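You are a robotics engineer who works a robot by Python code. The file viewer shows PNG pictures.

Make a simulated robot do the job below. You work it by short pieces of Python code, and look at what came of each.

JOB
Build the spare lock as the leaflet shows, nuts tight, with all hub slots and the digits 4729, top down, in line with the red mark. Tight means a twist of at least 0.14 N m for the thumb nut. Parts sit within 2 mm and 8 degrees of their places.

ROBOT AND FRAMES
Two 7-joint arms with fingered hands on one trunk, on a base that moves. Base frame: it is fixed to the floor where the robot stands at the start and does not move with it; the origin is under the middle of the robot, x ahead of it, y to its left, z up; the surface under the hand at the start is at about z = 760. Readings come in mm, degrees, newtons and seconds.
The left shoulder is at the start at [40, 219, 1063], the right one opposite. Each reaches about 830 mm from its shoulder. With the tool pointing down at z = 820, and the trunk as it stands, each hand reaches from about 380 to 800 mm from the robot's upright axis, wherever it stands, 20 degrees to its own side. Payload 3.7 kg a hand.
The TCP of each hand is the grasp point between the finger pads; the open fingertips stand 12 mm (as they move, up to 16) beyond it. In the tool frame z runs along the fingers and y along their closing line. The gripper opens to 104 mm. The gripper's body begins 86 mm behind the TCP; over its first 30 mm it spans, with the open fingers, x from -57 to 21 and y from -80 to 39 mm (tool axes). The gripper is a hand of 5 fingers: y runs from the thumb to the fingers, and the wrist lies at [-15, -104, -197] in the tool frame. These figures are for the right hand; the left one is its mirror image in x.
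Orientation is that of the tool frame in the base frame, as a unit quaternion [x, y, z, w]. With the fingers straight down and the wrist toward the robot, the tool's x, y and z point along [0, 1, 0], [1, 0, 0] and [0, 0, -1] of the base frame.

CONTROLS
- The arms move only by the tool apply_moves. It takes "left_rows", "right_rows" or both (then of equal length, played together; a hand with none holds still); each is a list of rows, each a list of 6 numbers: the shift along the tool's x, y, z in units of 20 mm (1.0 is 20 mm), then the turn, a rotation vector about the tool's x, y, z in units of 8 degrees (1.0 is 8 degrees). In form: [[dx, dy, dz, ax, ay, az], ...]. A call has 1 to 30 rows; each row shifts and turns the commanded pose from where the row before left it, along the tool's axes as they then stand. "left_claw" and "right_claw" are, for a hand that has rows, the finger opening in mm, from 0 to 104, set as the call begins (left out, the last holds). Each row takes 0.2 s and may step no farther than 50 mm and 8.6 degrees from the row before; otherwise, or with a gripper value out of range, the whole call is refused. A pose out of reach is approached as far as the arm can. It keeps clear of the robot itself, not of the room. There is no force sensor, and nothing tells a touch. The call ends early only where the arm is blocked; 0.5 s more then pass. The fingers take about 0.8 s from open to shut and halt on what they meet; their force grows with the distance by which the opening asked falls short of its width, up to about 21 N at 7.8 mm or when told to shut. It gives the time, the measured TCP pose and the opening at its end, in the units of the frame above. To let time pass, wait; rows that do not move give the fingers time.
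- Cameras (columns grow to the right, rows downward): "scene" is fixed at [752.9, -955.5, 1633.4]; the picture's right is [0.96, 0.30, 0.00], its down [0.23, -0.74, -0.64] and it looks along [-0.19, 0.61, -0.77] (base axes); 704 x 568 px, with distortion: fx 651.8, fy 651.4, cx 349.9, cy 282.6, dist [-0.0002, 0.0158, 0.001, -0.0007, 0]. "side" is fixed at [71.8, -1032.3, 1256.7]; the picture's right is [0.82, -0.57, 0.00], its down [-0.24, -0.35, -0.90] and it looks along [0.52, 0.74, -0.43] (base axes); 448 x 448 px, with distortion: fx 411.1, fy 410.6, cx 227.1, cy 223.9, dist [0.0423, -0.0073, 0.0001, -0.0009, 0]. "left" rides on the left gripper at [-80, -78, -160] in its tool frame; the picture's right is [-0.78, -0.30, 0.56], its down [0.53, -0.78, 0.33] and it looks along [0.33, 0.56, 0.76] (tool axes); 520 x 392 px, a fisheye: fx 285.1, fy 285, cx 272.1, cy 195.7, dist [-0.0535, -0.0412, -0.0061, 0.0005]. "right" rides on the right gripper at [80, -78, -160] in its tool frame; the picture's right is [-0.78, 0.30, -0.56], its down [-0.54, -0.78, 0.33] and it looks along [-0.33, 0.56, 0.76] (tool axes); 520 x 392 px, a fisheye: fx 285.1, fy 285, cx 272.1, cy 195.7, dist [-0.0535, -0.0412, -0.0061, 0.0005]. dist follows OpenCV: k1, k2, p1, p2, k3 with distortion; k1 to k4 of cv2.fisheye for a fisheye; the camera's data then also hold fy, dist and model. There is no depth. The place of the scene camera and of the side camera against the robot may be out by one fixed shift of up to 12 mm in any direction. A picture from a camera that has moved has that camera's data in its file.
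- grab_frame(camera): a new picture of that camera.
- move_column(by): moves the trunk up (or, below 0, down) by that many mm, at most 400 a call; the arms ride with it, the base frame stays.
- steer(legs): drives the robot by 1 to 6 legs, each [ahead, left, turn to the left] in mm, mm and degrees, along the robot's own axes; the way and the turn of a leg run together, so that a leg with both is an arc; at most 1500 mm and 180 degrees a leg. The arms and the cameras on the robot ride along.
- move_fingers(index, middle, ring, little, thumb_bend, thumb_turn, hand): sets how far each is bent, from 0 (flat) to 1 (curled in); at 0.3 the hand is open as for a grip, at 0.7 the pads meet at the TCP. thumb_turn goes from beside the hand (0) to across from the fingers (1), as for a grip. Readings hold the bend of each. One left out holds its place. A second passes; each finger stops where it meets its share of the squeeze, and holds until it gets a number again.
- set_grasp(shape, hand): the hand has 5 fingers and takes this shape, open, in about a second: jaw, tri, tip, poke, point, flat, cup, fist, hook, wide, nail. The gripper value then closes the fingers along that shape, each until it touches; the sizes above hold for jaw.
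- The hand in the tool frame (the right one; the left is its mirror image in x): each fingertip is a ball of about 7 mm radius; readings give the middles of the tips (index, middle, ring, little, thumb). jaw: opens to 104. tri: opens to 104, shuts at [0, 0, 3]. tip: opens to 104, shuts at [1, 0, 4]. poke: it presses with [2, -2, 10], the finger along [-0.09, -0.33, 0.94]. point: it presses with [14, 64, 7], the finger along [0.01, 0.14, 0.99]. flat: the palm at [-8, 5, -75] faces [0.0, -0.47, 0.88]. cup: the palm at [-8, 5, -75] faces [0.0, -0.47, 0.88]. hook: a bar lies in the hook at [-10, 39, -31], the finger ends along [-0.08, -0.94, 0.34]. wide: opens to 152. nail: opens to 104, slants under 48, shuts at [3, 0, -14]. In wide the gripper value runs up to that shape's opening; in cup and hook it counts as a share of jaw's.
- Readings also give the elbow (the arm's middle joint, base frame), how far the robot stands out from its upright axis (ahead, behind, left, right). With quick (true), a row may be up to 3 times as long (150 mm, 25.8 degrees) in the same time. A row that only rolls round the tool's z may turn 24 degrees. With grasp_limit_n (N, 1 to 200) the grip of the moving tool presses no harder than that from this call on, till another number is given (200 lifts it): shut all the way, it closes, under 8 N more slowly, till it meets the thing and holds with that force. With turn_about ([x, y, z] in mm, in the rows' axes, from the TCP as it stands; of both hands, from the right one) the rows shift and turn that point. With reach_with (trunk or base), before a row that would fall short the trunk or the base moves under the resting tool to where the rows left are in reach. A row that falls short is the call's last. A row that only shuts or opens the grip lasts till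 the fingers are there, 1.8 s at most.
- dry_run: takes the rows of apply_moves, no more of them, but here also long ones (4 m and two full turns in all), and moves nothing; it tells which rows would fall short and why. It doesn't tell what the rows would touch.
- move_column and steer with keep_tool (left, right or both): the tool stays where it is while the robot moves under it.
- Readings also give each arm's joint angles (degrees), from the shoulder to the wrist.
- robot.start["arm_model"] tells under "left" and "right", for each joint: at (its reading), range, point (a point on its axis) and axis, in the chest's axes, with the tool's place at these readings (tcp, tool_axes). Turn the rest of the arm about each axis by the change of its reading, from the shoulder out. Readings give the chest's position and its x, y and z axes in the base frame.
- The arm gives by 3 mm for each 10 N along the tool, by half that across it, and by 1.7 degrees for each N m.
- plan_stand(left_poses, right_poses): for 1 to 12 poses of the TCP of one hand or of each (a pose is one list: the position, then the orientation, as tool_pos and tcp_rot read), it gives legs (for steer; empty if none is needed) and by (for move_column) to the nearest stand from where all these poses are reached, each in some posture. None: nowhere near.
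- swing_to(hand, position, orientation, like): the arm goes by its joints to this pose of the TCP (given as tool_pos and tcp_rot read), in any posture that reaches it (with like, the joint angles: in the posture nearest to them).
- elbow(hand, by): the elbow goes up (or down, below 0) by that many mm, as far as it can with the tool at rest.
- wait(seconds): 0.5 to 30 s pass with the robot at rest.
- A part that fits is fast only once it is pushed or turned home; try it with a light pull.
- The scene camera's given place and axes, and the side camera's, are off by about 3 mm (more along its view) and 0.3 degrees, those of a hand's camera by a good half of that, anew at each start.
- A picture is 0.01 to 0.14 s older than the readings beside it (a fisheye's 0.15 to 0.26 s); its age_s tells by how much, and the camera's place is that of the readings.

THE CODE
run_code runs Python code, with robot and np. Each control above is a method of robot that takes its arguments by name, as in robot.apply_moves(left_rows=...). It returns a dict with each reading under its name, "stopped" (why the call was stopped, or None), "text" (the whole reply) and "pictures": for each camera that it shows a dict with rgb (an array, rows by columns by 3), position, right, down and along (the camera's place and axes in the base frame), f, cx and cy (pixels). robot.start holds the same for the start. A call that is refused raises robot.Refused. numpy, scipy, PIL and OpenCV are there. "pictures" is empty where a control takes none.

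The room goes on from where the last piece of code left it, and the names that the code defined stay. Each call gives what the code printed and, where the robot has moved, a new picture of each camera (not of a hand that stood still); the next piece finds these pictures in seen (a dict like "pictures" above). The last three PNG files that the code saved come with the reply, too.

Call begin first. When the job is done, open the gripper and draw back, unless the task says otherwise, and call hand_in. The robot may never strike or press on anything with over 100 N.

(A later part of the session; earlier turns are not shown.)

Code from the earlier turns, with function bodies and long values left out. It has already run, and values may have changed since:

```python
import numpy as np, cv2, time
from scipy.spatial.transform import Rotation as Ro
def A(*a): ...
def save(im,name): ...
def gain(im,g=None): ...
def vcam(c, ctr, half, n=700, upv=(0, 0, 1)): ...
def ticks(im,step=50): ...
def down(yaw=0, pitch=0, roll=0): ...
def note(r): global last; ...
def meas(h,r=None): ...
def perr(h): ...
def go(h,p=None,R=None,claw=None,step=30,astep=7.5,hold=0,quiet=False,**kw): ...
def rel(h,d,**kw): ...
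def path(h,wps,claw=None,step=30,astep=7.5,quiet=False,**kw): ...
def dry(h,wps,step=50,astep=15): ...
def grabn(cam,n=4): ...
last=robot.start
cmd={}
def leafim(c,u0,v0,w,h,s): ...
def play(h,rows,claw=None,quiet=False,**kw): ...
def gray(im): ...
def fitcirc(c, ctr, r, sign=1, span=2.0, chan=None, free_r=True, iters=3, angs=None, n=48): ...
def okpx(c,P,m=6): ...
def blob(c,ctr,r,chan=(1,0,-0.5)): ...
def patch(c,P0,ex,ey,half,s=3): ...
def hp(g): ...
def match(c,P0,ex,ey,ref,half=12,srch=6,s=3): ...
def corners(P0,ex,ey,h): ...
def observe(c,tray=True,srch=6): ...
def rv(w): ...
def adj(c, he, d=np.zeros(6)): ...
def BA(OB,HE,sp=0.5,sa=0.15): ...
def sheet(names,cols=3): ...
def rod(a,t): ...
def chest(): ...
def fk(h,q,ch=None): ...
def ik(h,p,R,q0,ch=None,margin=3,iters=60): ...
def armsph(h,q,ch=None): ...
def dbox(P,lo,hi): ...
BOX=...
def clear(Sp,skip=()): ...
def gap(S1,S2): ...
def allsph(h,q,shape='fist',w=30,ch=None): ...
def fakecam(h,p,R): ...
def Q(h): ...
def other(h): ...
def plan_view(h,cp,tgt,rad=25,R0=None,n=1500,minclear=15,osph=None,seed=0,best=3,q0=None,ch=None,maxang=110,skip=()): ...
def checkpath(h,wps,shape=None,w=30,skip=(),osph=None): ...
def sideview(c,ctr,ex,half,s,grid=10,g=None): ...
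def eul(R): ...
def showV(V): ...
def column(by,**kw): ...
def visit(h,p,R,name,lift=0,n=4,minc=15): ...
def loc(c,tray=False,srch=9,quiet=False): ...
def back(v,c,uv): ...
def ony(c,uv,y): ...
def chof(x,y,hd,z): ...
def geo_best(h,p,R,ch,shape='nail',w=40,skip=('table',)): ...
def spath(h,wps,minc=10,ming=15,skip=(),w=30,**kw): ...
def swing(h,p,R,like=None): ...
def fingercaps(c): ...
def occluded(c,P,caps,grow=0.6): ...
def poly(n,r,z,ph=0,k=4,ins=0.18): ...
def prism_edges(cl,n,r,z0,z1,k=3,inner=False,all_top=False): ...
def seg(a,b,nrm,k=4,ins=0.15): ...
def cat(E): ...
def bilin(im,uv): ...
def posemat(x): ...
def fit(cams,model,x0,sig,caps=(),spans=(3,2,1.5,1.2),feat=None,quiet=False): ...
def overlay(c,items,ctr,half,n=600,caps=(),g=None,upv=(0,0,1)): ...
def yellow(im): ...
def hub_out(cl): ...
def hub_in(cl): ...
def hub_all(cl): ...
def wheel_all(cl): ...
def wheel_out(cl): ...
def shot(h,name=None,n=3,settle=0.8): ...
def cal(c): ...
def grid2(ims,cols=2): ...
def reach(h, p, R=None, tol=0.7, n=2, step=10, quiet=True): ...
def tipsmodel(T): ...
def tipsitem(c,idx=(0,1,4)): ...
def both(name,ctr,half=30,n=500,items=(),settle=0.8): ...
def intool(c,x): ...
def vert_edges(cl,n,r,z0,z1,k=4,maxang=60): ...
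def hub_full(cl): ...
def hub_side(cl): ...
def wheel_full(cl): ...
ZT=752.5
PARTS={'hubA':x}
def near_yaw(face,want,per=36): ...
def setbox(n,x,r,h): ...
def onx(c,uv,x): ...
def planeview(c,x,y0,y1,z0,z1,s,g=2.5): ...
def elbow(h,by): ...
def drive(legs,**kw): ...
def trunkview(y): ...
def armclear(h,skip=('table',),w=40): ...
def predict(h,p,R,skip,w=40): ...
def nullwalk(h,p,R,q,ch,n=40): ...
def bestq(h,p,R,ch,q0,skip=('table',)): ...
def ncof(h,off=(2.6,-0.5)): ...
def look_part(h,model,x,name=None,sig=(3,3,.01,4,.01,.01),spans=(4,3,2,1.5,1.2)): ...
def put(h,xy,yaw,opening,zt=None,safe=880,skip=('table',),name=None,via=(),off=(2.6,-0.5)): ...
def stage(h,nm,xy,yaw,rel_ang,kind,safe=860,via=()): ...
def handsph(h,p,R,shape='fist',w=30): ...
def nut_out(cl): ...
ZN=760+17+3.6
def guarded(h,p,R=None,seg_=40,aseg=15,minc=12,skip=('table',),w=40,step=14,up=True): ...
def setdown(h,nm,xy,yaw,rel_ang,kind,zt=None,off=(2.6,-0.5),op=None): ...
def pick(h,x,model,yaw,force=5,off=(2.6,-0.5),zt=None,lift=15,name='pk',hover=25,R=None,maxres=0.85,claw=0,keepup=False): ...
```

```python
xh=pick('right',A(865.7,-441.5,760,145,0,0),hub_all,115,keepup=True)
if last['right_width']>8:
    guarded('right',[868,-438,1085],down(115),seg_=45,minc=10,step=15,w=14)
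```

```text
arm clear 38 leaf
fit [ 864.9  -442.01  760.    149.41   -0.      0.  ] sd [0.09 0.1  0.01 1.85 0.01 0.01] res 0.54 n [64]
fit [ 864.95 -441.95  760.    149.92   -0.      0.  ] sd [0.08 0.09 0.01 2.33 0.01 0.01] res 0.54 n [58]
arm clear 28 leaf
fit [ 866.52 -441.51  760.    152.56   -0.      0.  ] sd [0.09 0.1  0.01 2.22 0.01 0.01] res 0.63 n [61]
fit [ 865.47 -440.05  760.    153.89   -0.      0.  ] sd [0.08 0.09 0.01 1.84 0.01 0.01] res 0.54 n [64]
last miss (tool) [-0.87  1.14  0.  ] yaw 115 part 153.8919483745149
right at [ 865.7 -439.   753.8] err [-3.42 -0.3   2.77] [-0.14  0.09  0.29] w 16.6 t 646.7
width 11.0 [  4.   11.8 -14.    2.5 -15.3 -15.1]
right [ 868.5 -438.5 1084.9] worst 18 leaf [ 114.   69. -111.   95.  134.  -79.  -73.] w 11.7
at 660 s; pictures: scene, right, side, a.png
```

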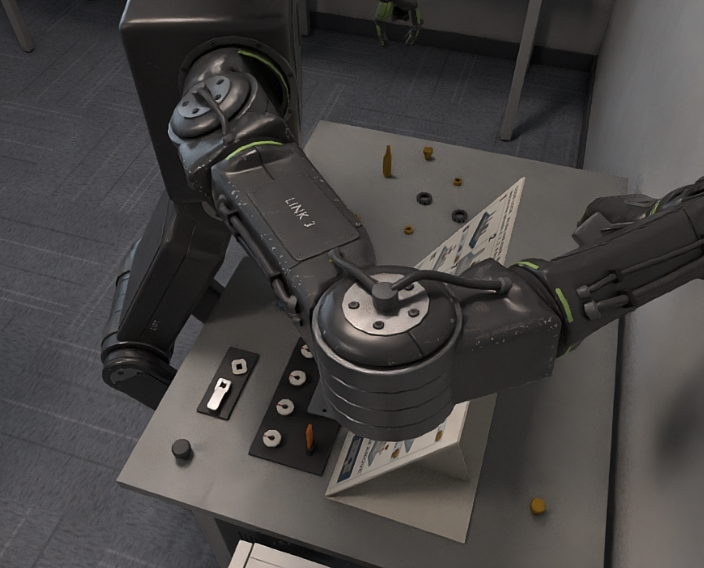

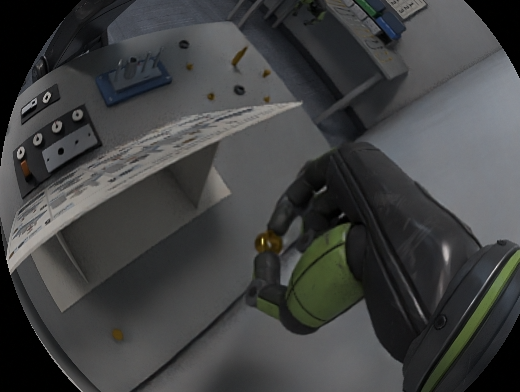

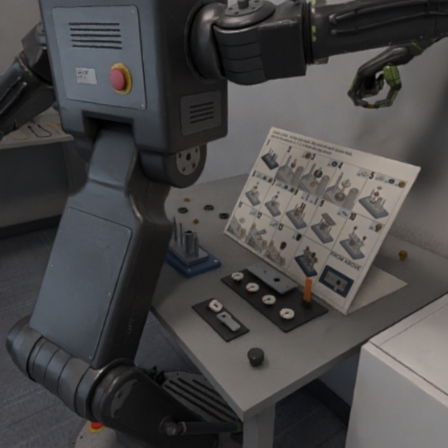

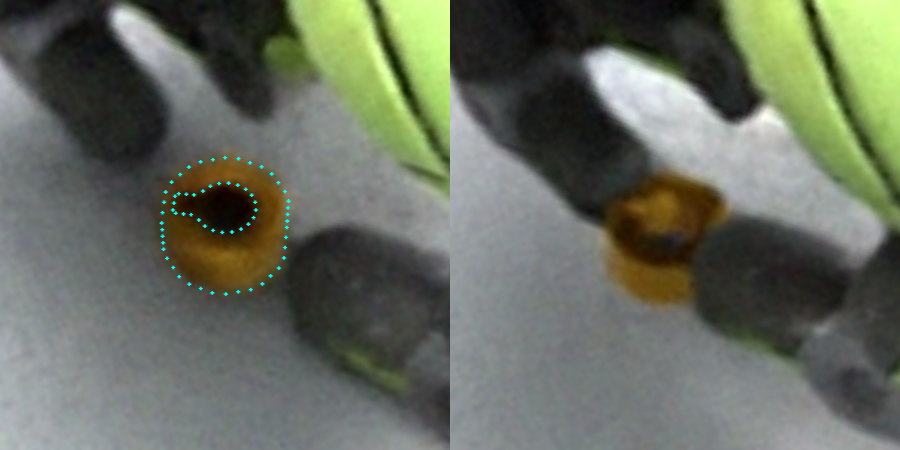

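```python
guarded('right',[800,-200,1085],down(70),seg_=50,step=20,w=14)
guarded('right',[770,-20,1050],down(40),seg_=50,step=20,w=14)
guarded('right',[769,-22,780],down(40),seg_=45,step=20,w=26,minc=10)
print(clear(armsph('right',Q('right'))))
setdown('right','hubD',[768,-20],40,36,'hub')
print(clear(armsph('right',Q('right'))))
```

```text
right [ 800.3 -202.7 1086.3] worst 62 wall [ 126.   37. -123.  118.   93.  -36.   31.] w 11.7
right [ 770.1  -21.7 1049.3] worst 64 leaf [ 116.   -2. -114.   95.   75.  -55.   86.] w 11.7
right [767.9 -24.8 780.8] worst 34 leaf [  89.  -17. -143.   77.   45.  -40.  115.] w 11.4
(np.float64(34.09495775632979), 'leaf')
right at [770.6 -22.  752.8] err [ 0.09 -2.22 -0.02] [-0.3  -0.11  0.1 ] w 12.4 t 683.4
fit [767.45 -20.94 760.    83.13   0.     0.  ] sd [0.12 0.1  0.01 2.21 0.01 0.01] res 0.62 n [59]
(np.float64(13.450183704264418), 'leaf')
at 687 s; pictures: scene, right, side, b.png
```

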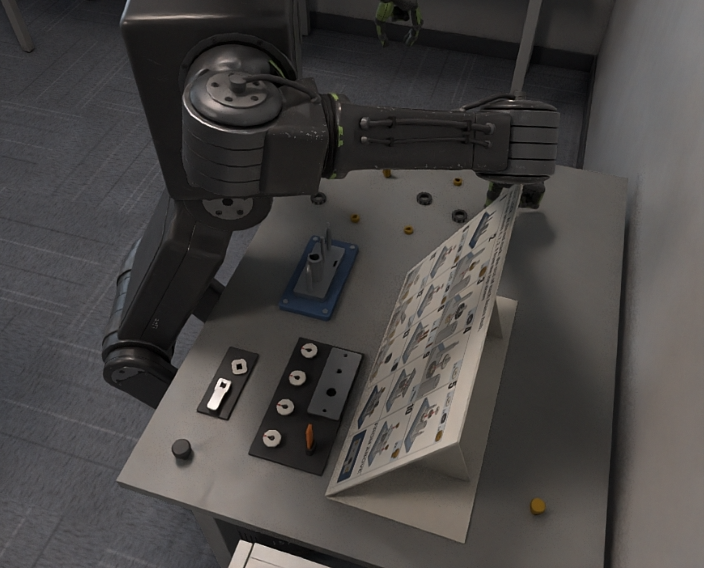

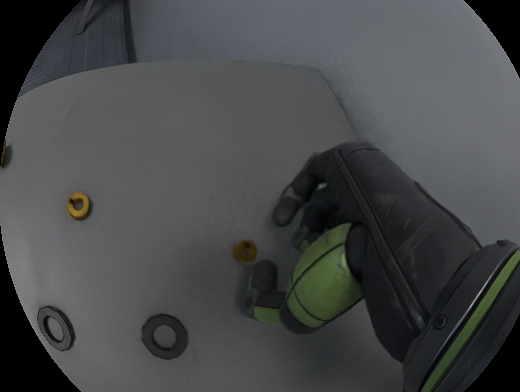

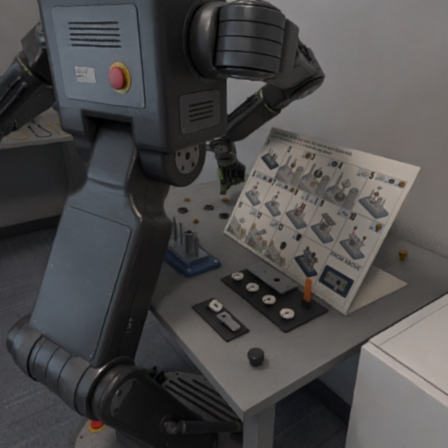

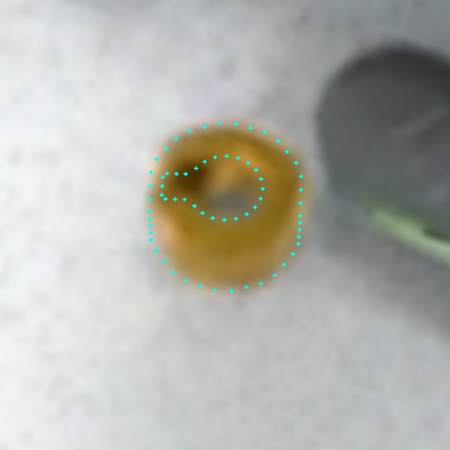

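```python
elbow('right',100)
guarded('right',[770,-20,1050],down(40),seg_=45,step=20,w=26,minc=10)
note(robot.set_grasp(shape='tri',hand='right')); go('right',claw=32,hold=1,quiet=True)
guarded('right',[800,-200,1090],down(70),seg_=50,step=20,w=32)
guarded('right',[890,-567,1090],down(105),seg_=50,step=20,w=32)
guarded('right',[895,-569,810],down(105),seg_=36,w=32,minc=10)
print(clear(armsph('right',ik('right',A(895,-569,780),down(105),Q('right'),margin=0))))
c,x=look_part('right',nut_out,A(895,-568,760,0,0,0),sig=(4,4,.01,.01,.01,.01))
save(overlay(c,[(nut_out,x)],x[:3]+A(0,0,12),22,450,fingercaps(c)),'a.png')
```

```text
right elbow None [  90.1  -19.7 -146.5   75.7   46.5  -37.1  118. ] [728.3, -278.5, 1214.3] [-0.41 -2.72  0.38]
right [ 770.7  -22.1 1047.5] worst 49 leaf [ 104.    2. -102.   95.   66.  -68.   81.] w 26.2
right [ 801.2 -201.1 1088.5] worst 52 leaf [ 109.   42. -102.  118.   85.  -51.   31.] w 32.1
right [ 891.  -567.4 1089.2] worst 26 wall [100.  81. -92.  85. 127. -92. -78.] w 32.1
right [ 896.7 -570.7  808.8] worst 22 wall [  86.   65. -133.   67.  156.  -57. -120.] w 32.1
(np.float64(34.34588049046505), 'leaf')
fit [ 890.16 -568.59  760.     -0.      0.     -0.  ] sd [0.11 0.14 0.01 0.01 0.01 0.01] res 0.50 n [39]
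at 723 s; pictures: scene, right, side, a.png
```

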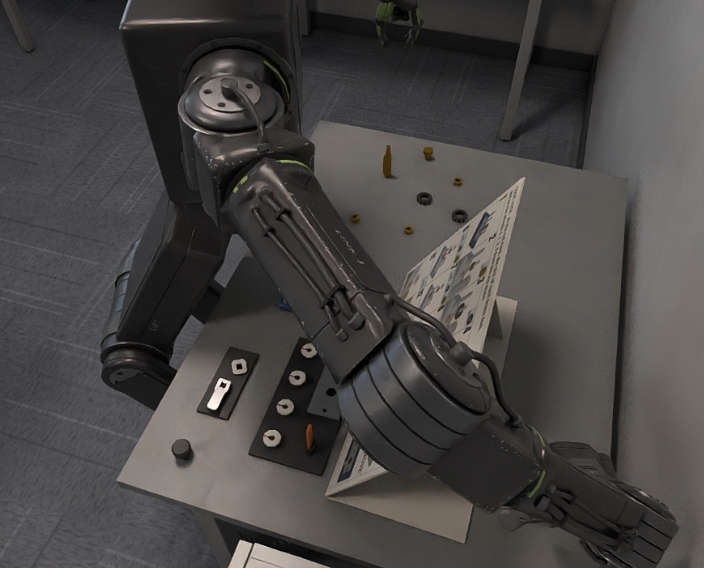

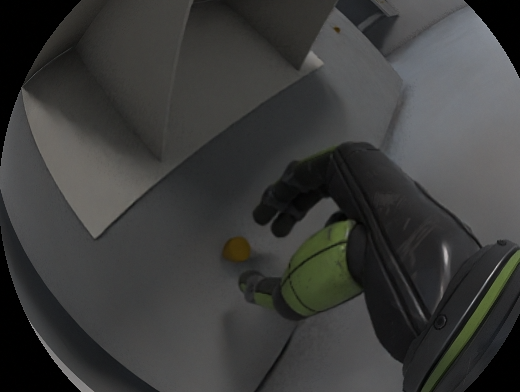

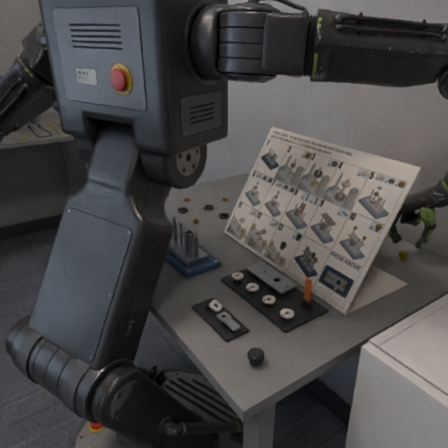

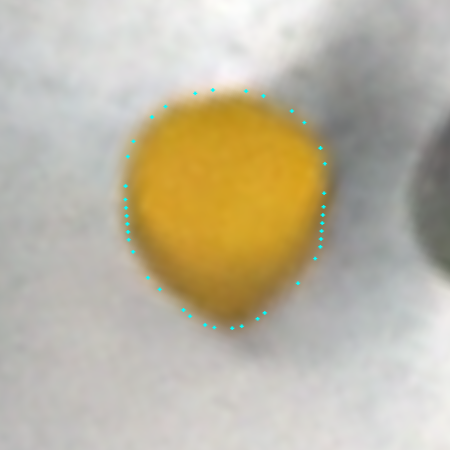

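```python
xn=pick('right',x,nut_out,105,off=(0,1.3),zt=ZN+0.7,hover=28,keepup=True)
if last['right_width']>8:
    guarded('right',[890,-565,1100],down(105),seg_=45,minc=10,step=15,w=14)
    guarded('right',[800,-520,1100],down(90),seg_=45,minc=10,step=15,w=14)
```

```text
arm clear 50 leaf
fit [ 890.28 -567.77  760.     -3.12    0.     -0.  ] sd [0.1  0.14 0.01 2.63 0.01 0.01] res 0.50 n [39]
fit [ 891.1  -568.14  760.     -6.96    0.     -0.  ] sd [0.1  0.11 0.01 2.36 0.01 0.01] res 0.46 n [40]
arm clear 36 leaf
fit [ 891.88 -568.68  760.     -6.68    0.     -0.  ] sd [0.09 0.11 0.01 2.1  0.01 0.01] res 0.41 n [40]
fit [ 891.52 -568.26  760.     -5.76    0.     -0.  ] sd [0.09 0.12 0.01 2.28 0.01 0.01] res 0.55 n [42]
last miss (tool) [-2.21  2.6   0.  ] yaw 105 part -5.763809338230008
Traceback (most recent call last):
  File "code85", line 2, in <module>
    xn=pick('right',x,nut_out,105,off=(0,1.3),zt=ZN+0.7,hover=28,keepup=True)
  File "code81", line 24, in pick
    if np.linalg.norm(e)>3 or fit.res>maxres: save(ims[0],'a.png'); raise RuntimeError('check')
                                                                    ^^^^^^^^^^^^^^^^^^^^^^^^^^^
RuntimeError: check
at 731 s; pictures: scene, right, side, a.png
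```

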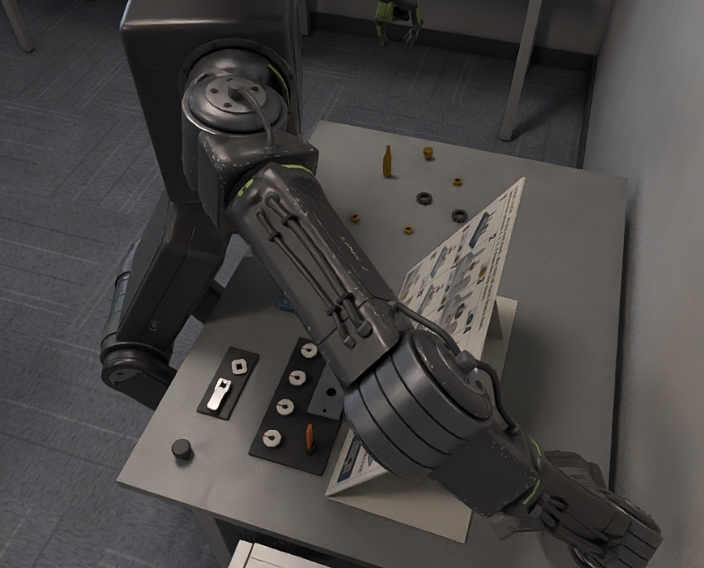

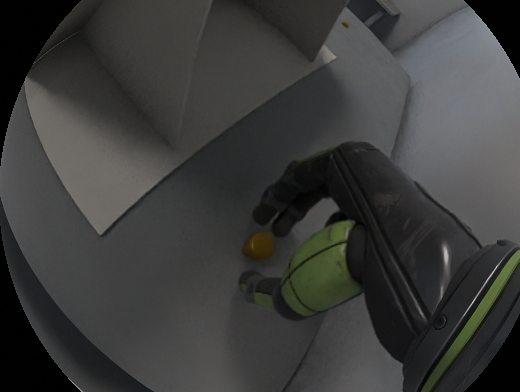

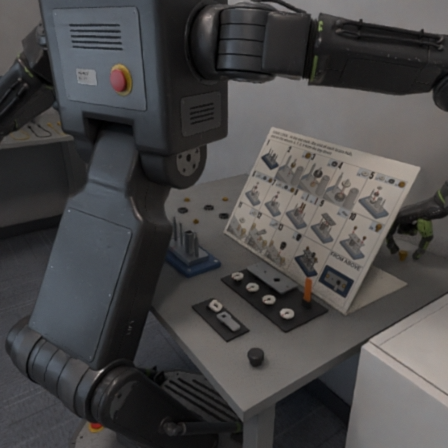

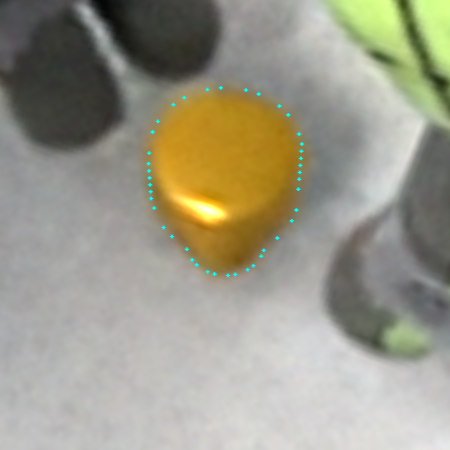

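```python
def centre(h,model,x,off,zt,n=3,tol=1.0,sig=(3,3,.01,4,.01,.01)):
    off=ncof(h,off)
    for i in range(n+1):
        c,x=look_part(h,model,x,'ctr',sig=sig,spans=(3,2,1.5,1.2)); e=x[:3]-(c['tool'][0]+c['tool'][1]@off); e[2]=zt-c['tool'][0][2]
        print('miss',e)
        if (np.linalg.norm(e[:2])<tol and abs(e[2])<1.0) or i==n: break
        rel(h,0.8*e,step=2,quiet=True)
    return x,e
x,e=centre('right',nut_out,A(891.3,-568.3,760,0,0,0),(0,1.3),ZN,n=2,tol=1.2)
print(clear(armsph('right',Q('right'))))
if np.linalg.norm(e)<2:
    go('right',claw=0,grasp_limit_n=5); robot.wait(seconds=0.6); rel('right',[0,0,15],step=6,quiet=True)
    c=cal(shot('right')); print(last['right_width']); save(overlay(c,[],c['tool'][0]+A(0,0,-8),25,450),'a.png')
    if last['right_width']>8:
        guarded('right',[890,-565,1100],down(105),seg_=45,minc=10,step=15,w=14)
        guarded('right',[800,-520,1100],down(90),seg_=45,minc=10,step=15,w=14)
```

```text
fit [ 891.4  -568.16  760.      2.26    0.      0.  ] sd [0.1  0.12 0.01 2.37 0.01 0.01] res 0.49 n [40]
miss [ 1.33  3.19 -3.8 ]
fit [ 889.9  -567.44  760.      1.35    0.     -0.  ] sd [0.09 0.1  0.01 2.14 0.01 0.01] res 0.41 n [42]
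miss [-1.37  0.51  0.  ]
fit [ 892.02 -567.56  760.      4.55    0.      0.  ] sd [0.1  0.12 0.01 2.34 0.01 0.01] res 0.51 n [41]
miss [ 1.15 -1.02 -1.2 ]
(np.float64(30.747989759265295), 'leaf')
right at [ 891.1 -567.7  781.9] err [1.26 0.05 0.29] [-0.14  0.21  0.06] w 12.0 t 736.9
11.5
right [ 892.5 -565.  1100. ] worst 27 wall [103.  81. -93.  84. 128. -93. -77.] w 11.7
right [ 800.7 -520.  1100.2] worst 63 leaf [104.  96. -89. 116. 123. -79. -49.] w 11.7
at 750 s; pictures: scene, right, side, a.png
```

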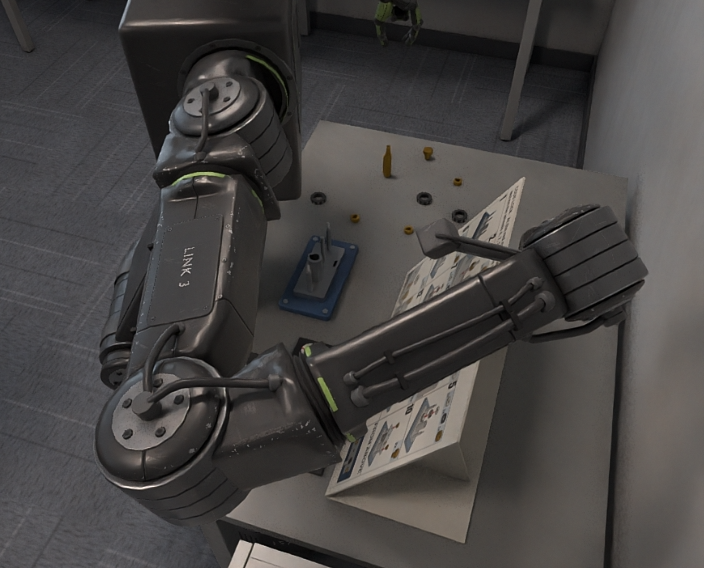

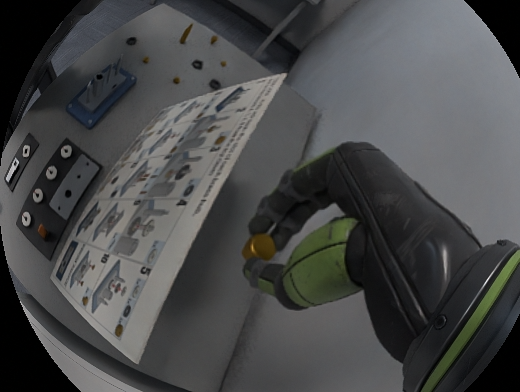

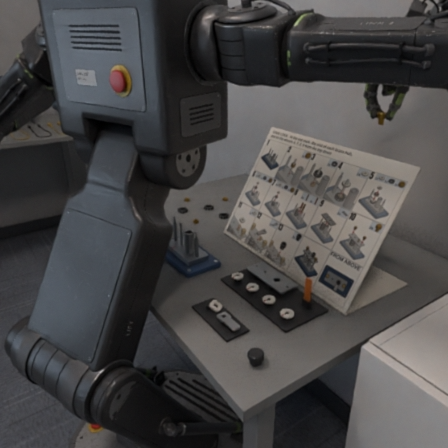

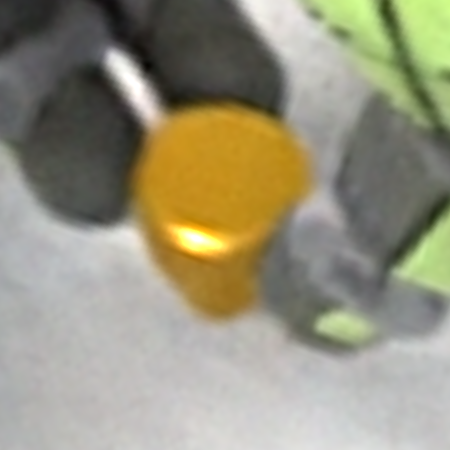

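```python
guarded('right',[820,-380,1100],down(95),seg_=45,step=15,w=14,up=False)
print(meas('left')[0])
drive([[0,0,-20]])
drive([[-290,20,0]])
drive([[0,130,0]])
print(meas('right')[0],Q('right'),last['right_width'],meas('left')[0],Q('left'))
```

```text
right [ 819.6 -380.4 1097.9] worst 63 leaf [100.  73. -88. 115. 118. -68. -34.] w 11.7
[469.8 289.2 900.8]
robot [ 378.8 -300.3   -0.3] chest [379.0, -298.3, 1232.0]
robot [  81.3 -276.7   -0.4] chest [82.0, -276.7, 1232.2]
robot [  84.1 -150.    -0. ] chest [82.8, -149.1, 1232.7]
[ 467.6 -379.6 1098. ] [ 99.8  72.8 -88.9 115.4 117.5 -67.3 -34.8] 11.7 [372.2 370.  899.5] [-36.9  38.7  48.4 116.5  56.8 -67.9  -4.5]
at 766 s; pictures: scene, right, left, side
```

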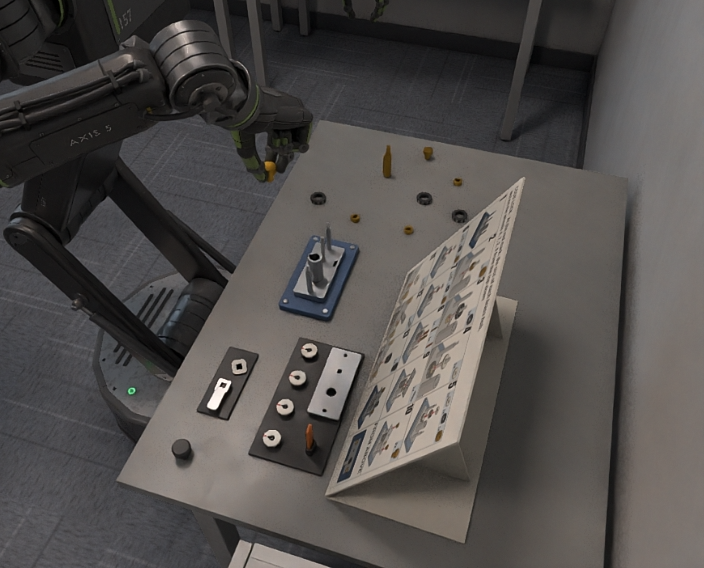

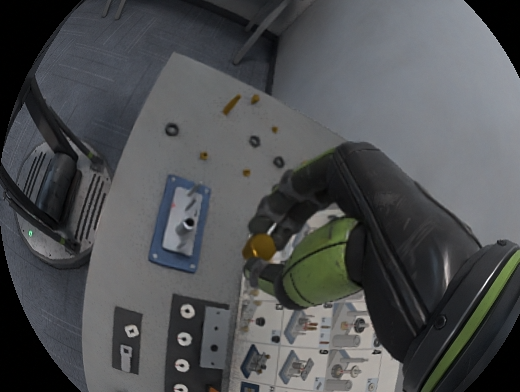

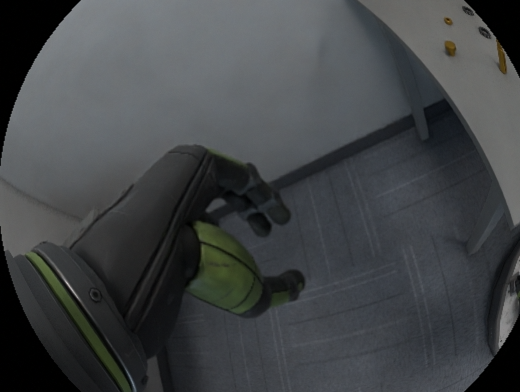

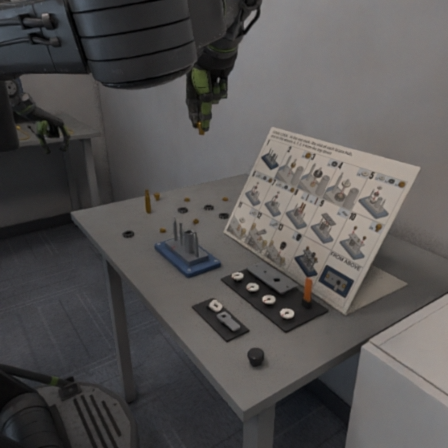

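```python
BOX['knob']=([388,-647,760],[415,-620,785])
print(checkpath('right',[([450,-385,950],down(70)),([395,-388,810],down(70))],w=32))
spath('right',[([450,-385,950],down(70)),([395,-388,810],down(70))],w=32,step=20); print(Q('right'),last['right_elbow'])
c=cal(shot('right')); x=fit([c],nut_out,[*(c['tool'][0]+c['tool'][1]@A(0,0,20.5)),0,0,0],[2,2,1,.01,5,5],caps=fingercaps(c)); print(intool(c,x))
setdown('right','nut2',[395,-388],70,0,'nut',zt=780.6,off=(0,0))
```

```text
clear 30 lock, gap 318; every row is in reach
clear 30 lock, gap 318; every row is in reach
right at [ 397.7 -388.4  810. ] err [ 2.7 -0.4 -0. ] [-0.07  0.25  0.08] w 11.8 t 769.2
[  63.7   73.2 -107.8  115.1   89.4  -23.1  -41.2] [216.3, -665.0, 1181.0]
fit [ 395.44 -388.4   789.29   -0.      1.54    2.31] sd [0.49 0.35 0.9  0.01 1.06 1.2 ] res 0.34 n [25]
(array([ 1.94, -0.87, 20.92]), array([-69.99,  -0.81,   2.63]))
right at [ 394.7 -386.5  780.9] err [ 0.19  0.45 -0.17] [-0.07  0.25  0.19] w 11.8 t 773.3
fit [ 392.94 -386.47  760.     70.95   -0.      0.  ] sd [0.13 0.11 0.01 3.08 0.01 0.01] res 0.55 n [38]
at 777 s; pictures: scene, right, side, b.png
```

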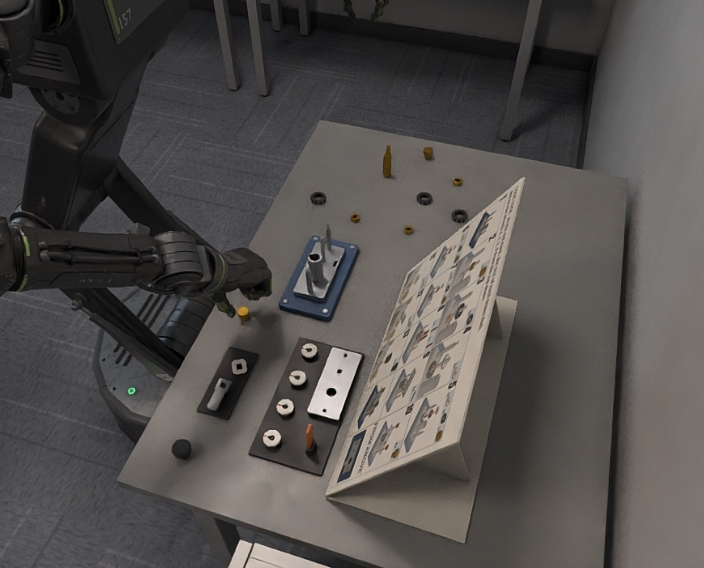

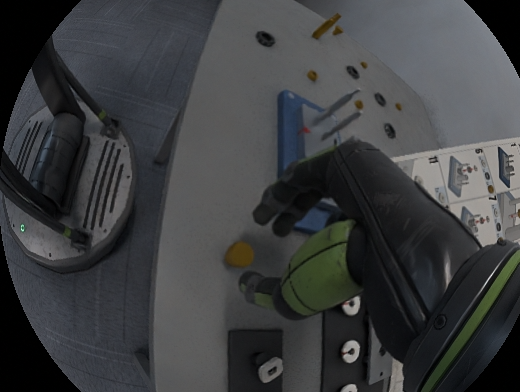

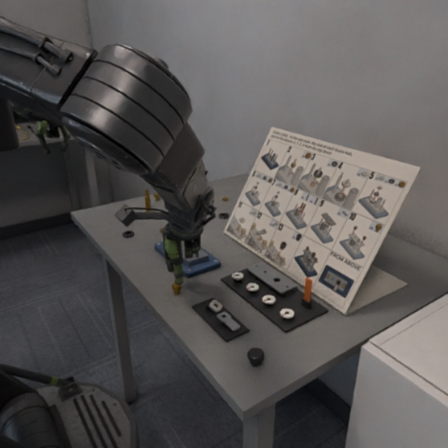

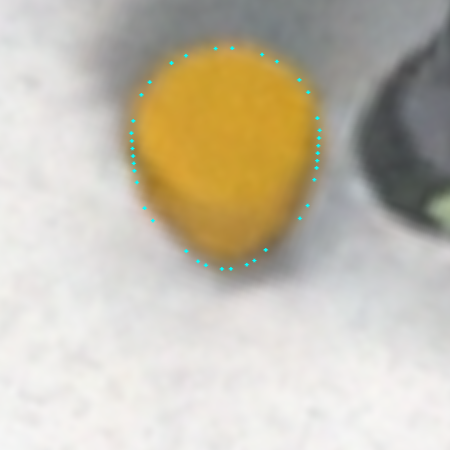

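```python
note(robot.set_grasp(shape='nail',hand='right')); go('right',claw=26,hold=1,quiet=True)
spath('right',[([400,-388,960],None),([483,-250,950],down(36))],w=26)
note(robot.set_grasp(shape='fist',hand='left'))
column(-50)
POST=A(483.3,-247.3,845); ZPL=785.5
print(Q('right'),last['right_elbow'],Q('left'))
def worker_sph(yaw,zs,xy=POST[:2],shape='nail',w=40):
    out=[]
    for z in zs:
        q=ik('right',A(*xy,z),down(yaw),Q('right'),margin=0); out.append(allsph('right',q,shape,w))
    return np.vstack(out)
os_=worker_sph(36,(780,820,860,900))
for cp in ([420,-157,850],[415,-140,860],[440,-135,855],[400,-165,850]):
    V=plan_view('left',cp,[483,-247,825],38,n=9000,osph=os_,maxang=170,best=3,R0=down(-60,40),q0=A(30,30,-30,90,30,-40,0)); print(cp); showV(V)
```

```text
clear 38 lock, gap 314; every row is in reach
right at [ 484.3 -250.4  948.8] err [ 1.3 -0.4 -1.2] [-0.31  0.16 -0.16] w 26.2 t 782.8
chest [83.3, -147.8, 1182.5] [-419.0, 52.0]
[ 78.3  51.  -95.5 128.3  46.7 -57.8  52.1] [329.1, -603.5, 1140.8] [-36.8  38.8  48.3 116.4  56.8 -67.9  -4.4]
[420, -157, 850]
[415, -140, 860]
[440, -135, 855]
[400, -165, 850]
at 787 s; pictures: scene, right, left, side
```

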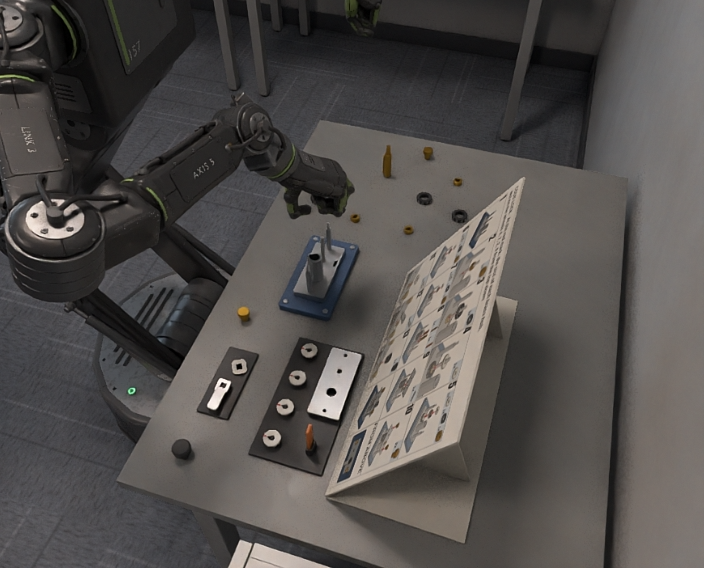

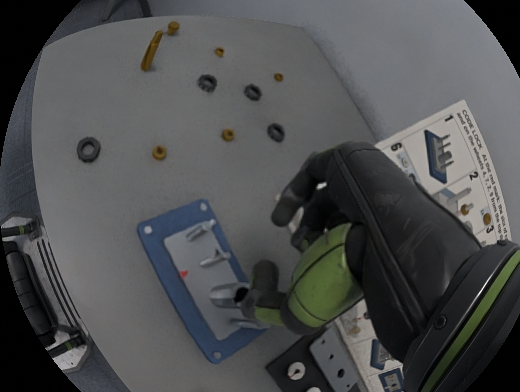

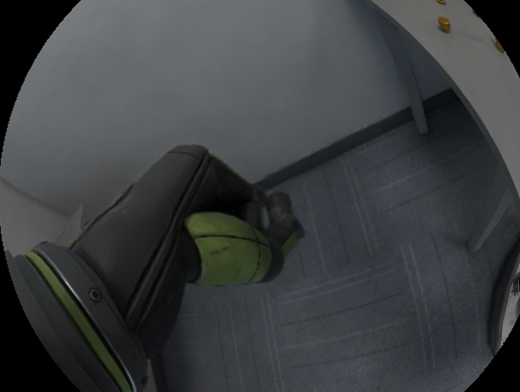

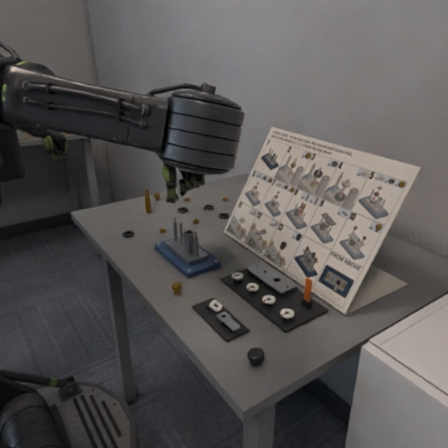

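```python
os_=worker_sph(36,(782,820,860,880))
t0=time.time()
for cp in ([400,-140,840],[410,-125,850],[440,-115,850],[460,-120,855],[385,-160,840],[400,-140,865]):
    V=plan_view('left',cp,[483,-247,822],27,n=7000,osph=os_,maxang=170,best=2,minclear=10,R0=down(-30,50),q0=A(30,30,-30,90,30,-40,0)); print(cp); showV(V)
print(time.time()-t0)
```

```text
[400, -140, 840]
[ 586.87 -180.5   800.96] [-37.95  51.03   1.07] [  8.  14. -38.  89.  14.   1.   1.] [424. 120.] cl 25 blue gap 16
[ 590.51 -161.1   803.31] [-37.04  49.93   6.62] [  4.  10. -32.  92.   2.  -3.   4.] [438.  98.] cl 33 table gap 28
[410, -125, 850]
[ 587.85 -182.87  794.28] [-37.53  47.51  -6.13] [ 16.  20. -47.  87.  31.   0.  -1.] [431. 126.] cl 25 blue gap 19
[ 587.38 -184.63  794.65] [-46.38  44.97   2.64] [ 18.  21. -48.  89.  30.  -4.  -5.] [415. 110.] cl 25 blue gap 15
[440, -115, 850]
[ 612.68 -200.02  817.79] [-71.34  42.68  23.12] [ 36.  26. -68.  84.  44.   2. -18.] [419.  81.] cl 20 pin gap 18
[ 611.42 -206.42  831.58] [-72.66  48.44  23.11] [ 39.  26. -72.  82.  45.  11. -14.] [436. 106.] cl 14 pin gap 15
[460, -120, 855]
[ 622.98 -218.92  813.32] [-71.72  42.85  17.19] [ 53.  24. -90.  76.  61.  13. -15.] [438.  87.] cl 20 pin gap 24
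[ 615.55 -219.75  792.25] [-64.84  40.57   6.8 ] [  60.   22. -103.   73.   72.   18.   -9.] [429.  89.] cl 14 pin gap 24
[385, -160, 840]
[ 574.38 -175.44  795.5 ] [-22.21  51.49  -7.89] [ -2.   4. -28.  91.  -2.   1.  10.] [419. 137.] cl 16 whA gap 11
[ 577.56 -171.25  810.39] [-25.91  54.97  -2.11] [ -2.   3. -27.  92.  -6.   3.   8.] [431. 144.] cl 20 whA gap 16
[400, -140, 865]
[ 578.38 -179.98  796.69] [-30.79  43.83  -8.  ] [  8.  14. -37.  93.  16. -10.   5.] [430. 147.] cl 24 blue gap 13
[ 578.62 -172.37  793.37] [-36.18  40.37  -0.24] [  8.  14. -37.  95.  12. -16.   4.] [424. 120.] cl 24 blue gap 16
87.0573194026947
at 787 s; pictures: none, as the robot has not moved
```

```python
go('right',[483,-250,875],down(36),step=15)
def vpose():
    c=loc(shot('right',n=2,settle=0.7),quiet=True); return c['tool'][0],c
p0,c=vpose(); c0_=cmd['right'][0].copy(); loc(shot('right'))
log=[]
for d in [(0.5,0,0)]*5+[(-0.5,0,0)]*5+[(0,0.5,0)]*5+[(0,-0.5,0)]*5+[(0,0,-1)]*4+[(0,0,1)]*4:
    rel('right',d,quiet=True); p,c=vpose(); print(cmd['right'][0]-c0_,'vis',p-p0,'read',meas('right')[0]-p0)
```

```text
right at [ 482.2 -250.   875.7] err [-0.8  0.   0.7] [-0.3   0.41 -0.  ] w 26.2 t 787.4
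loc n 19 rv 3 rms 0.35 d [ 0.49 -0.18  0.59  0.06 -0.11  0.09]
[0.5 0.  0. ] vis [-1.65  0.11 -1.56] read [-0.99  0.16 -1.3 ]
[1. 0. 0.] vis [-1.58  0.12 -1.45] read [-0.99  0.16 -1.2 ]
[1.5 0.  0. ] vis [ 1.48  0.34 -1.07] read [ 1.71  0.56 -1.2 ]
[2. 0. 0.] vis [ 1.41  0.37 -0.95] read [ 1.71  0.56 -1.2 ]
[2.5 0.  0. ] vis [ 2.11  0.38 -0.3 ] read [ 1.81 -0.34 -0.3 ]
[2. 0. 0.] vis [ 0.72  2.31 -0.97] read [ 0.51  1.36 -1.9 ]
[1.5 0.  0. ] vis [ 0.74  2.31 -0.92] read [ 0.61  1.36 -1.9 ]
[1. 0. 0.] vis [ 0.75  2.21 -0.94] read [ 0.61  1.26 -1.9 ]
[0.5 0.  0. ] vis [-0.63  1.25 -2.8 ] read [-0.19  0.46 -2.6 ]
[0. 0. 0.] vis [-0.66  1.39 -2.82] read [-0.29  0.56 -2.6 ]
[0.  0.5 0. ] vis [-0.65  1.36 -2.83] read [-0.29  0.56 -2.6 ]
[0. 1. 0.] vis [ 0.62  2.26 -1.01] read [ 1.11  1.86 -1.4 ]
[0.  1.5 0. ] vis [ 0.89  1.73 -1.95] read [-0.09  2.16 -2.3 ]
[0. 2. 0.] vis [ 0.25  2.69 -1.67] read [-0.49  1.76 -2.2 ]
[0.  2.5 0. ] vis [-0.02  1.94 -0.99] read [ 0.11  2.36 -1.3 ]
[0. 2. 0.] vis [-0.04  1.93 -0.95] read [ 0.11  2.36 -1.3 ]
[0.  1.5 0. ] vis [-0.38  1.43 -3.21] read [-0.79  1.26 -3.  ]
[0. 1. 0.] vis [ 0.18  0.42 -2.39] read [-0.49  0.66 -2.4 ]
[0.  0.5 0. ] vis [ 0.18  0.52 -2.32] read [-0.49  0.76 -2.4 ]
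[0. 0. 0.] vis [ 0.51 -0.78 -3.66] read [ 0.51 -0.04 -3.3 ]
[ 0.  0. -1.] vis [ 0.79 -0.32 -3.71] read [ 0.21 -0.54 -3.7 ]
[ 0.  0. -2.] vis [-2.03  0.03 -3.39] read [-1.89 -0.34 -3.2 ]
[ 0.  0. -3.] vis [ 1.15  1.18 -4.22] read [ 0.81  0.56 -4.6 ]
[ 0.  0. -4.] vis [ 0.53 -1.18 -6.59] read [-0.29 -0.44 -6.8 ]
[ 0.  0. -3.] vis [ 0.41 -0.14 -3.71] read [ 0.91  0.16 -4.  ]
[ 0.  0. -2.] vis [ 0.52  0.09 -4.05] read [ 0.31  0.66 -3.7 ]
[ 0.  0. -1.] vis [-0.41  0.65 -3.29] read [ 0.41  0.36 -3.4 ]
[0. 0. 0.] vis [-0.89  0.79 -2.74] read [-0.39  1.16 -3.  ]
at 821 s; pictures: scene, right, side
```

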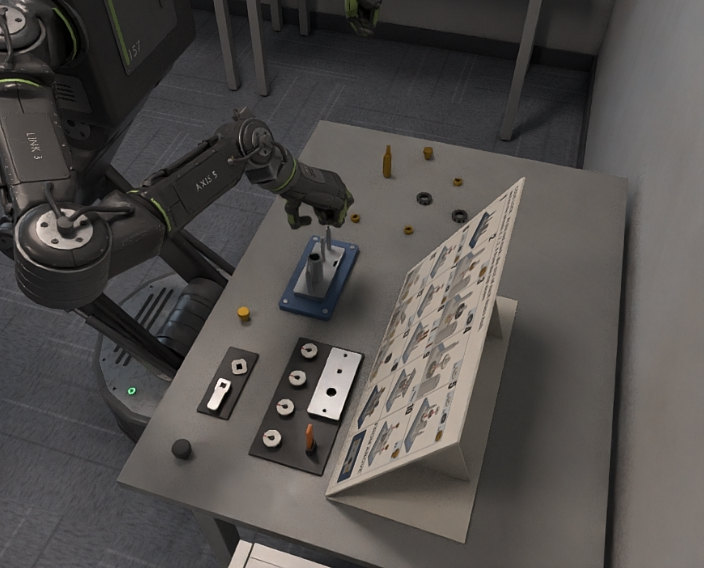

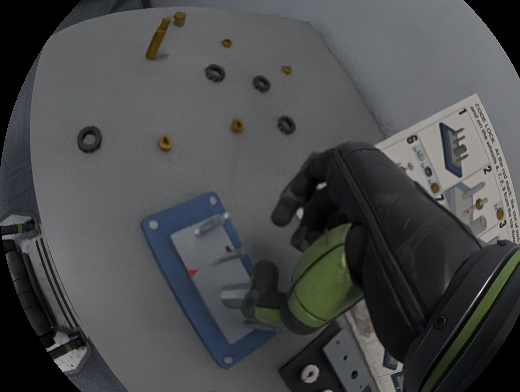

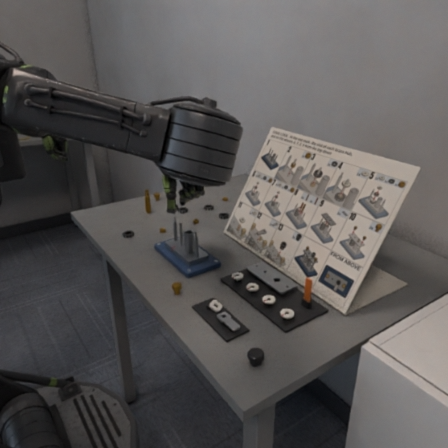

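```python
p0,c=vpose(); c0_=cmd['right'][0].copy()
def rep(tag):
    p,c=vpose(); print(tag,'cmd',cmd['right'][0]-c0_,'vis',p-p0,'err',p-cmd['right'][0],'elb',last['right_elbow'],'ch',last['chest position'])
for i in range(3): go('right',hold=10,quiet=True); rep('hold')
for i in range(4):
    path('right',[(c0_+A(0,0,20),None),(c0_,None)],step=4,quiet=True); rep('updown')
for i in range(6): rel('right',[0,0,-3],step=1,quiet=True); rep('z-3')
for i in range(4):
    note(robot.move_column(by=2.0)); cmd['right']=(cmd['right'][0]+A(0,0,2),cmd['right'][1]); cmd['left']=(cmd['left'][0]+A(0,0,2),cmd['left'][1]); rep('col+2')
for i in range(4):
    note(robot.move_column(by=-2.0)); cmd['right']=(cmd['right'][0]-A(0,0,2),cmd['right'][1]); cmd['left']=(cmd['left'][0]-A(0,0,2),cmd['left'][1]); rep('col-2')
```

```text
hold cmd [0. 0. 0.] vis [-0.02 -0.06 -0.04] err [-1.15  0.93 -1.01] elb [329.0, -600.5, 1119.6] ch [83.3, -147.8, 1182.5]
hold cmd [0. 0. 0.] vis [-0.01 -0.06 -0.04] err [-1.14  0.93 -1.01] elb [329.0, -600.5, 1119.6] ch [83.3, -147.8, 1182.5]
hold cmd [0. 0. 0.] vis [-0.02 -0.05 -0.04] err [-1.16  0.94 -1.01] elb [329.0, -600.5, 1119.6] ch [83.3, -147.8, 1182.5]
updown cmd [0. 0. 0.] vis [-0.91 -1.94  1.02] err [-2.04 -0.94  0.05] elb [331.2, -601.5, 1126.1] ch [82.9, -148.4, 1180.7]
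updown cmd [0. 0. 0.] vis [-1.35  0.27 -1.04] err [-2.49  1.26 -2.01] elb [328.5, -600.0, 1122.2] ch [82.9, -148.4, 1180.7]
updown cmd [0. 0. 0.] vis [-1.05 -0.67  0.47] err [-2.18  0.32 -0.49] elb [327.4, -601.2, 1120.1] ch [82.9, -148.4, 1180.7]
updown cmd [0. 0. 0.] vis [-1.05 -0.85  0.72] err [-2.18  0.14 -0.24] elb [328.2, -602.6, 1122.6] ch [84.5, -148.5, 1183.1]
z-3 cmd [ 0.  0. -3.] vis [ 0.92 -0.94 -1.72] err [-0.21  0.05  0.32] elb [330.5, -603.1, 1123.3] ch [84.5, -148.5, 1183.1]
z-3 cmd [ 0.  0. -6.] vis [-0.1  -1.45 -4.35] err [-1.23 -0.46  0.68] elb [330.9, -601.4, 1118.9] ch [84.5, -148.5, 1183.1]
z-3 cmd [ 0.  0. -9.] vis [ 0.51 -1.22 -7.72] err [-0.62 -0.23  0.31] elb [326.1, -602.4, 1122.2] ch [84.5, -148.5, 1183.1]
z-3 cmd [  0.   0. -12.] vis [ -0.08  -0.68 -11.08] err [-1.21  0.31 -0.05] elb [327.8, -600.1, 1119.4] ch [84.5, -148.5, 1183.1]
z-3 cmd [  0.   0. -15.] vis [ -0.    -0.27 -14.33] err [-1.13  0.72 -0.29] elb [325.8, -602.3, 1117.9] ch [84.5, -148.5, 1183.1]
z-3 cmd [  0.   0. -18.] vis [  0.22  -1.9  -16.68] err [-0.91 -0.91  0.36] elb [325.1, -599.0, 1112.7] ch [84.5, -148.5, 1183.1]
col+2 cmd [  0.   0. -16.] vis [  1.56  -1.34 -14.89] err [ 0.43 -0.35  0.15] elb [327.7, -599.5, 1112.3] ch [84.5, -148.5, 1183.1]
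col+2 cmd [  0.   0. -14.] vis [  0.11  -1.76 -14.85] err [-1.02 -0.77 -1.81] elb [327.4, -600.4, 1118.2] ch [82.6, -148.4, 1186.6]
col+2 cmd [  0.   0. -12.] vis [  0.54  -1.   -11.12] err [-0.59 -0.01 -0.09] elb [329.0, -603.0, 1118.4] ch [82.6, -148.4, 1186.6]
col+2 cmd [  0.   0. -10.] vis [  0.58  -0.28 -10.67] err [-0.55  0.72 -1.64] elb [328.6, -600.2, 1125.3] ch [83.6, -149.0, 1190.0]
col-2 cmd [  0.   0. -12.] vis [  1.36  -0.88 -10.81] err [0.23 0.11 0.22] elb [331.8, -599.0, 1122.4] ch [83.6, -149.0, 1190.0]
col-2 cmd [  0.   0. -14.] vis [  0.93  -1.44 -11.92] err [-0.2  -0.45  1.11] elb [325.7, -600.1, 1120.6] ch [82.8, -148.7, 1187.2]
col-2 cmd [  0.   0. -16.] vis [  1.72  -1.38 -15.51] err [ 0.59 -0.38 -0.48] elb [327.3, -599.0, 1119.3] ch [82.8, -148.7, 1187.2]
col-2 cmd [  0.   0. -18.] vis [  0.05  -1.05 -17.29] err [-1.08 -0.06 -0.26] elb [328.6, -599.7, 1110.9] ch [83.4, -148.4, 1184.2]
at 864 s; pictures: scene, right, side
```

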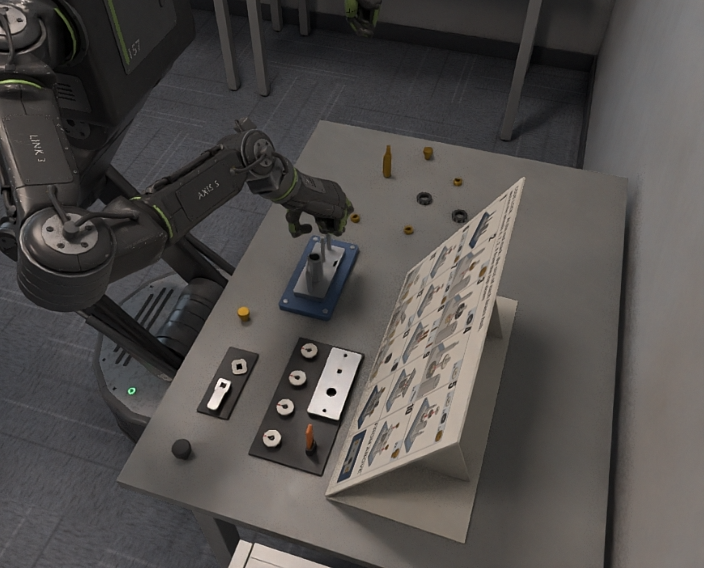

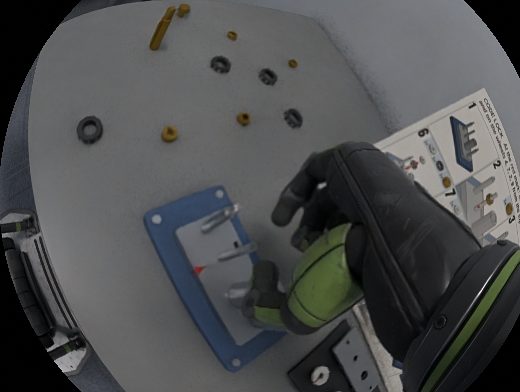

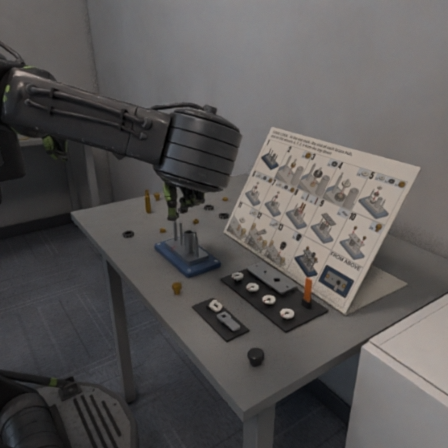

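```python
go('right',[481,-249,875],step=10)
OBS_P=A(590,-163,806); OBS_R=down(-37,50,4)
OBS_OUT=A(520,60,930)
print(checkpath('left',[([450,200,930],down(-20,40,0)),(OBS_OUT,OBS_R),(OBS_P+A(-10,25,70),None),(OBS_P,None)]))
spath('left',[([450,200,930],down(-20,40,0)),(OBS_OUT,OBS_R)]); print(Q('left'),last['left_elbow'])
spath('left',[(OBS_P+A(-10,25,70),None)],step=20); print(Q('left'),last['left_elbow'],armclear('left',()))
spath('left',[(OBS_P,None)],step=12); print(Q('left'),last['left_elbow'],armclear('left',()))
cl=loc(shot('left','ob0'))
v=vcam(cl,[483,-247,830],55,1000); save(ticks(gain(v['rgb'])),'a.png')
```

```text
right at [ 479.6 -248.6  874.6] err [-1.4  0.4 -0.4] [-0.36  0.31 -0.  ] w 26.2 t 865.0
clear 37 table, gap 47; every row is in reach
clear 97 pin, gap 243; every row is in reach
left at [519.5  60.5 929. ] err [-0.5  0.5 -1. ] [0.19 0.04 0.25] w 0.0 t 868.7
[-15.6  20.2  14.4 123.4  82.9 -40.5 -55.7] [62.9, 185.5, 894.6]
clear 63 pin, gap 52; every row is in reach
left at [ 579.4 -139.9  876.5] err [-0.6 -1.9  0.5] [0.19 0.04 0.25] w 0.0 t 871.5
[ -0.9   6.9 -20.2 108.6  38.4 -21.4 -33.5] [136.5, 102.1, 867.9] (np.float64(73.77787744608732), 'pin')
clear 37 table, gap 49; every row is in reach
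left at [ 589.3 -163.6  807.4] err [-0.7 -0.6  1.4] [0.19 0.04 0.25] w 0.0 t 873.4
[  3.6  10.4 -30.7  93.2  43.7  -4.7 -35.6] [161.0, 113.2, 871.8] (np.float64(38.338160588070856), 'blue')
loc n 48 rv 1 rms 0.22 d [-0.14 -0.64  0.4  -0.11  0.01 -0.11]
at 874 s; pictures: scene, right, left, side, a.png
```

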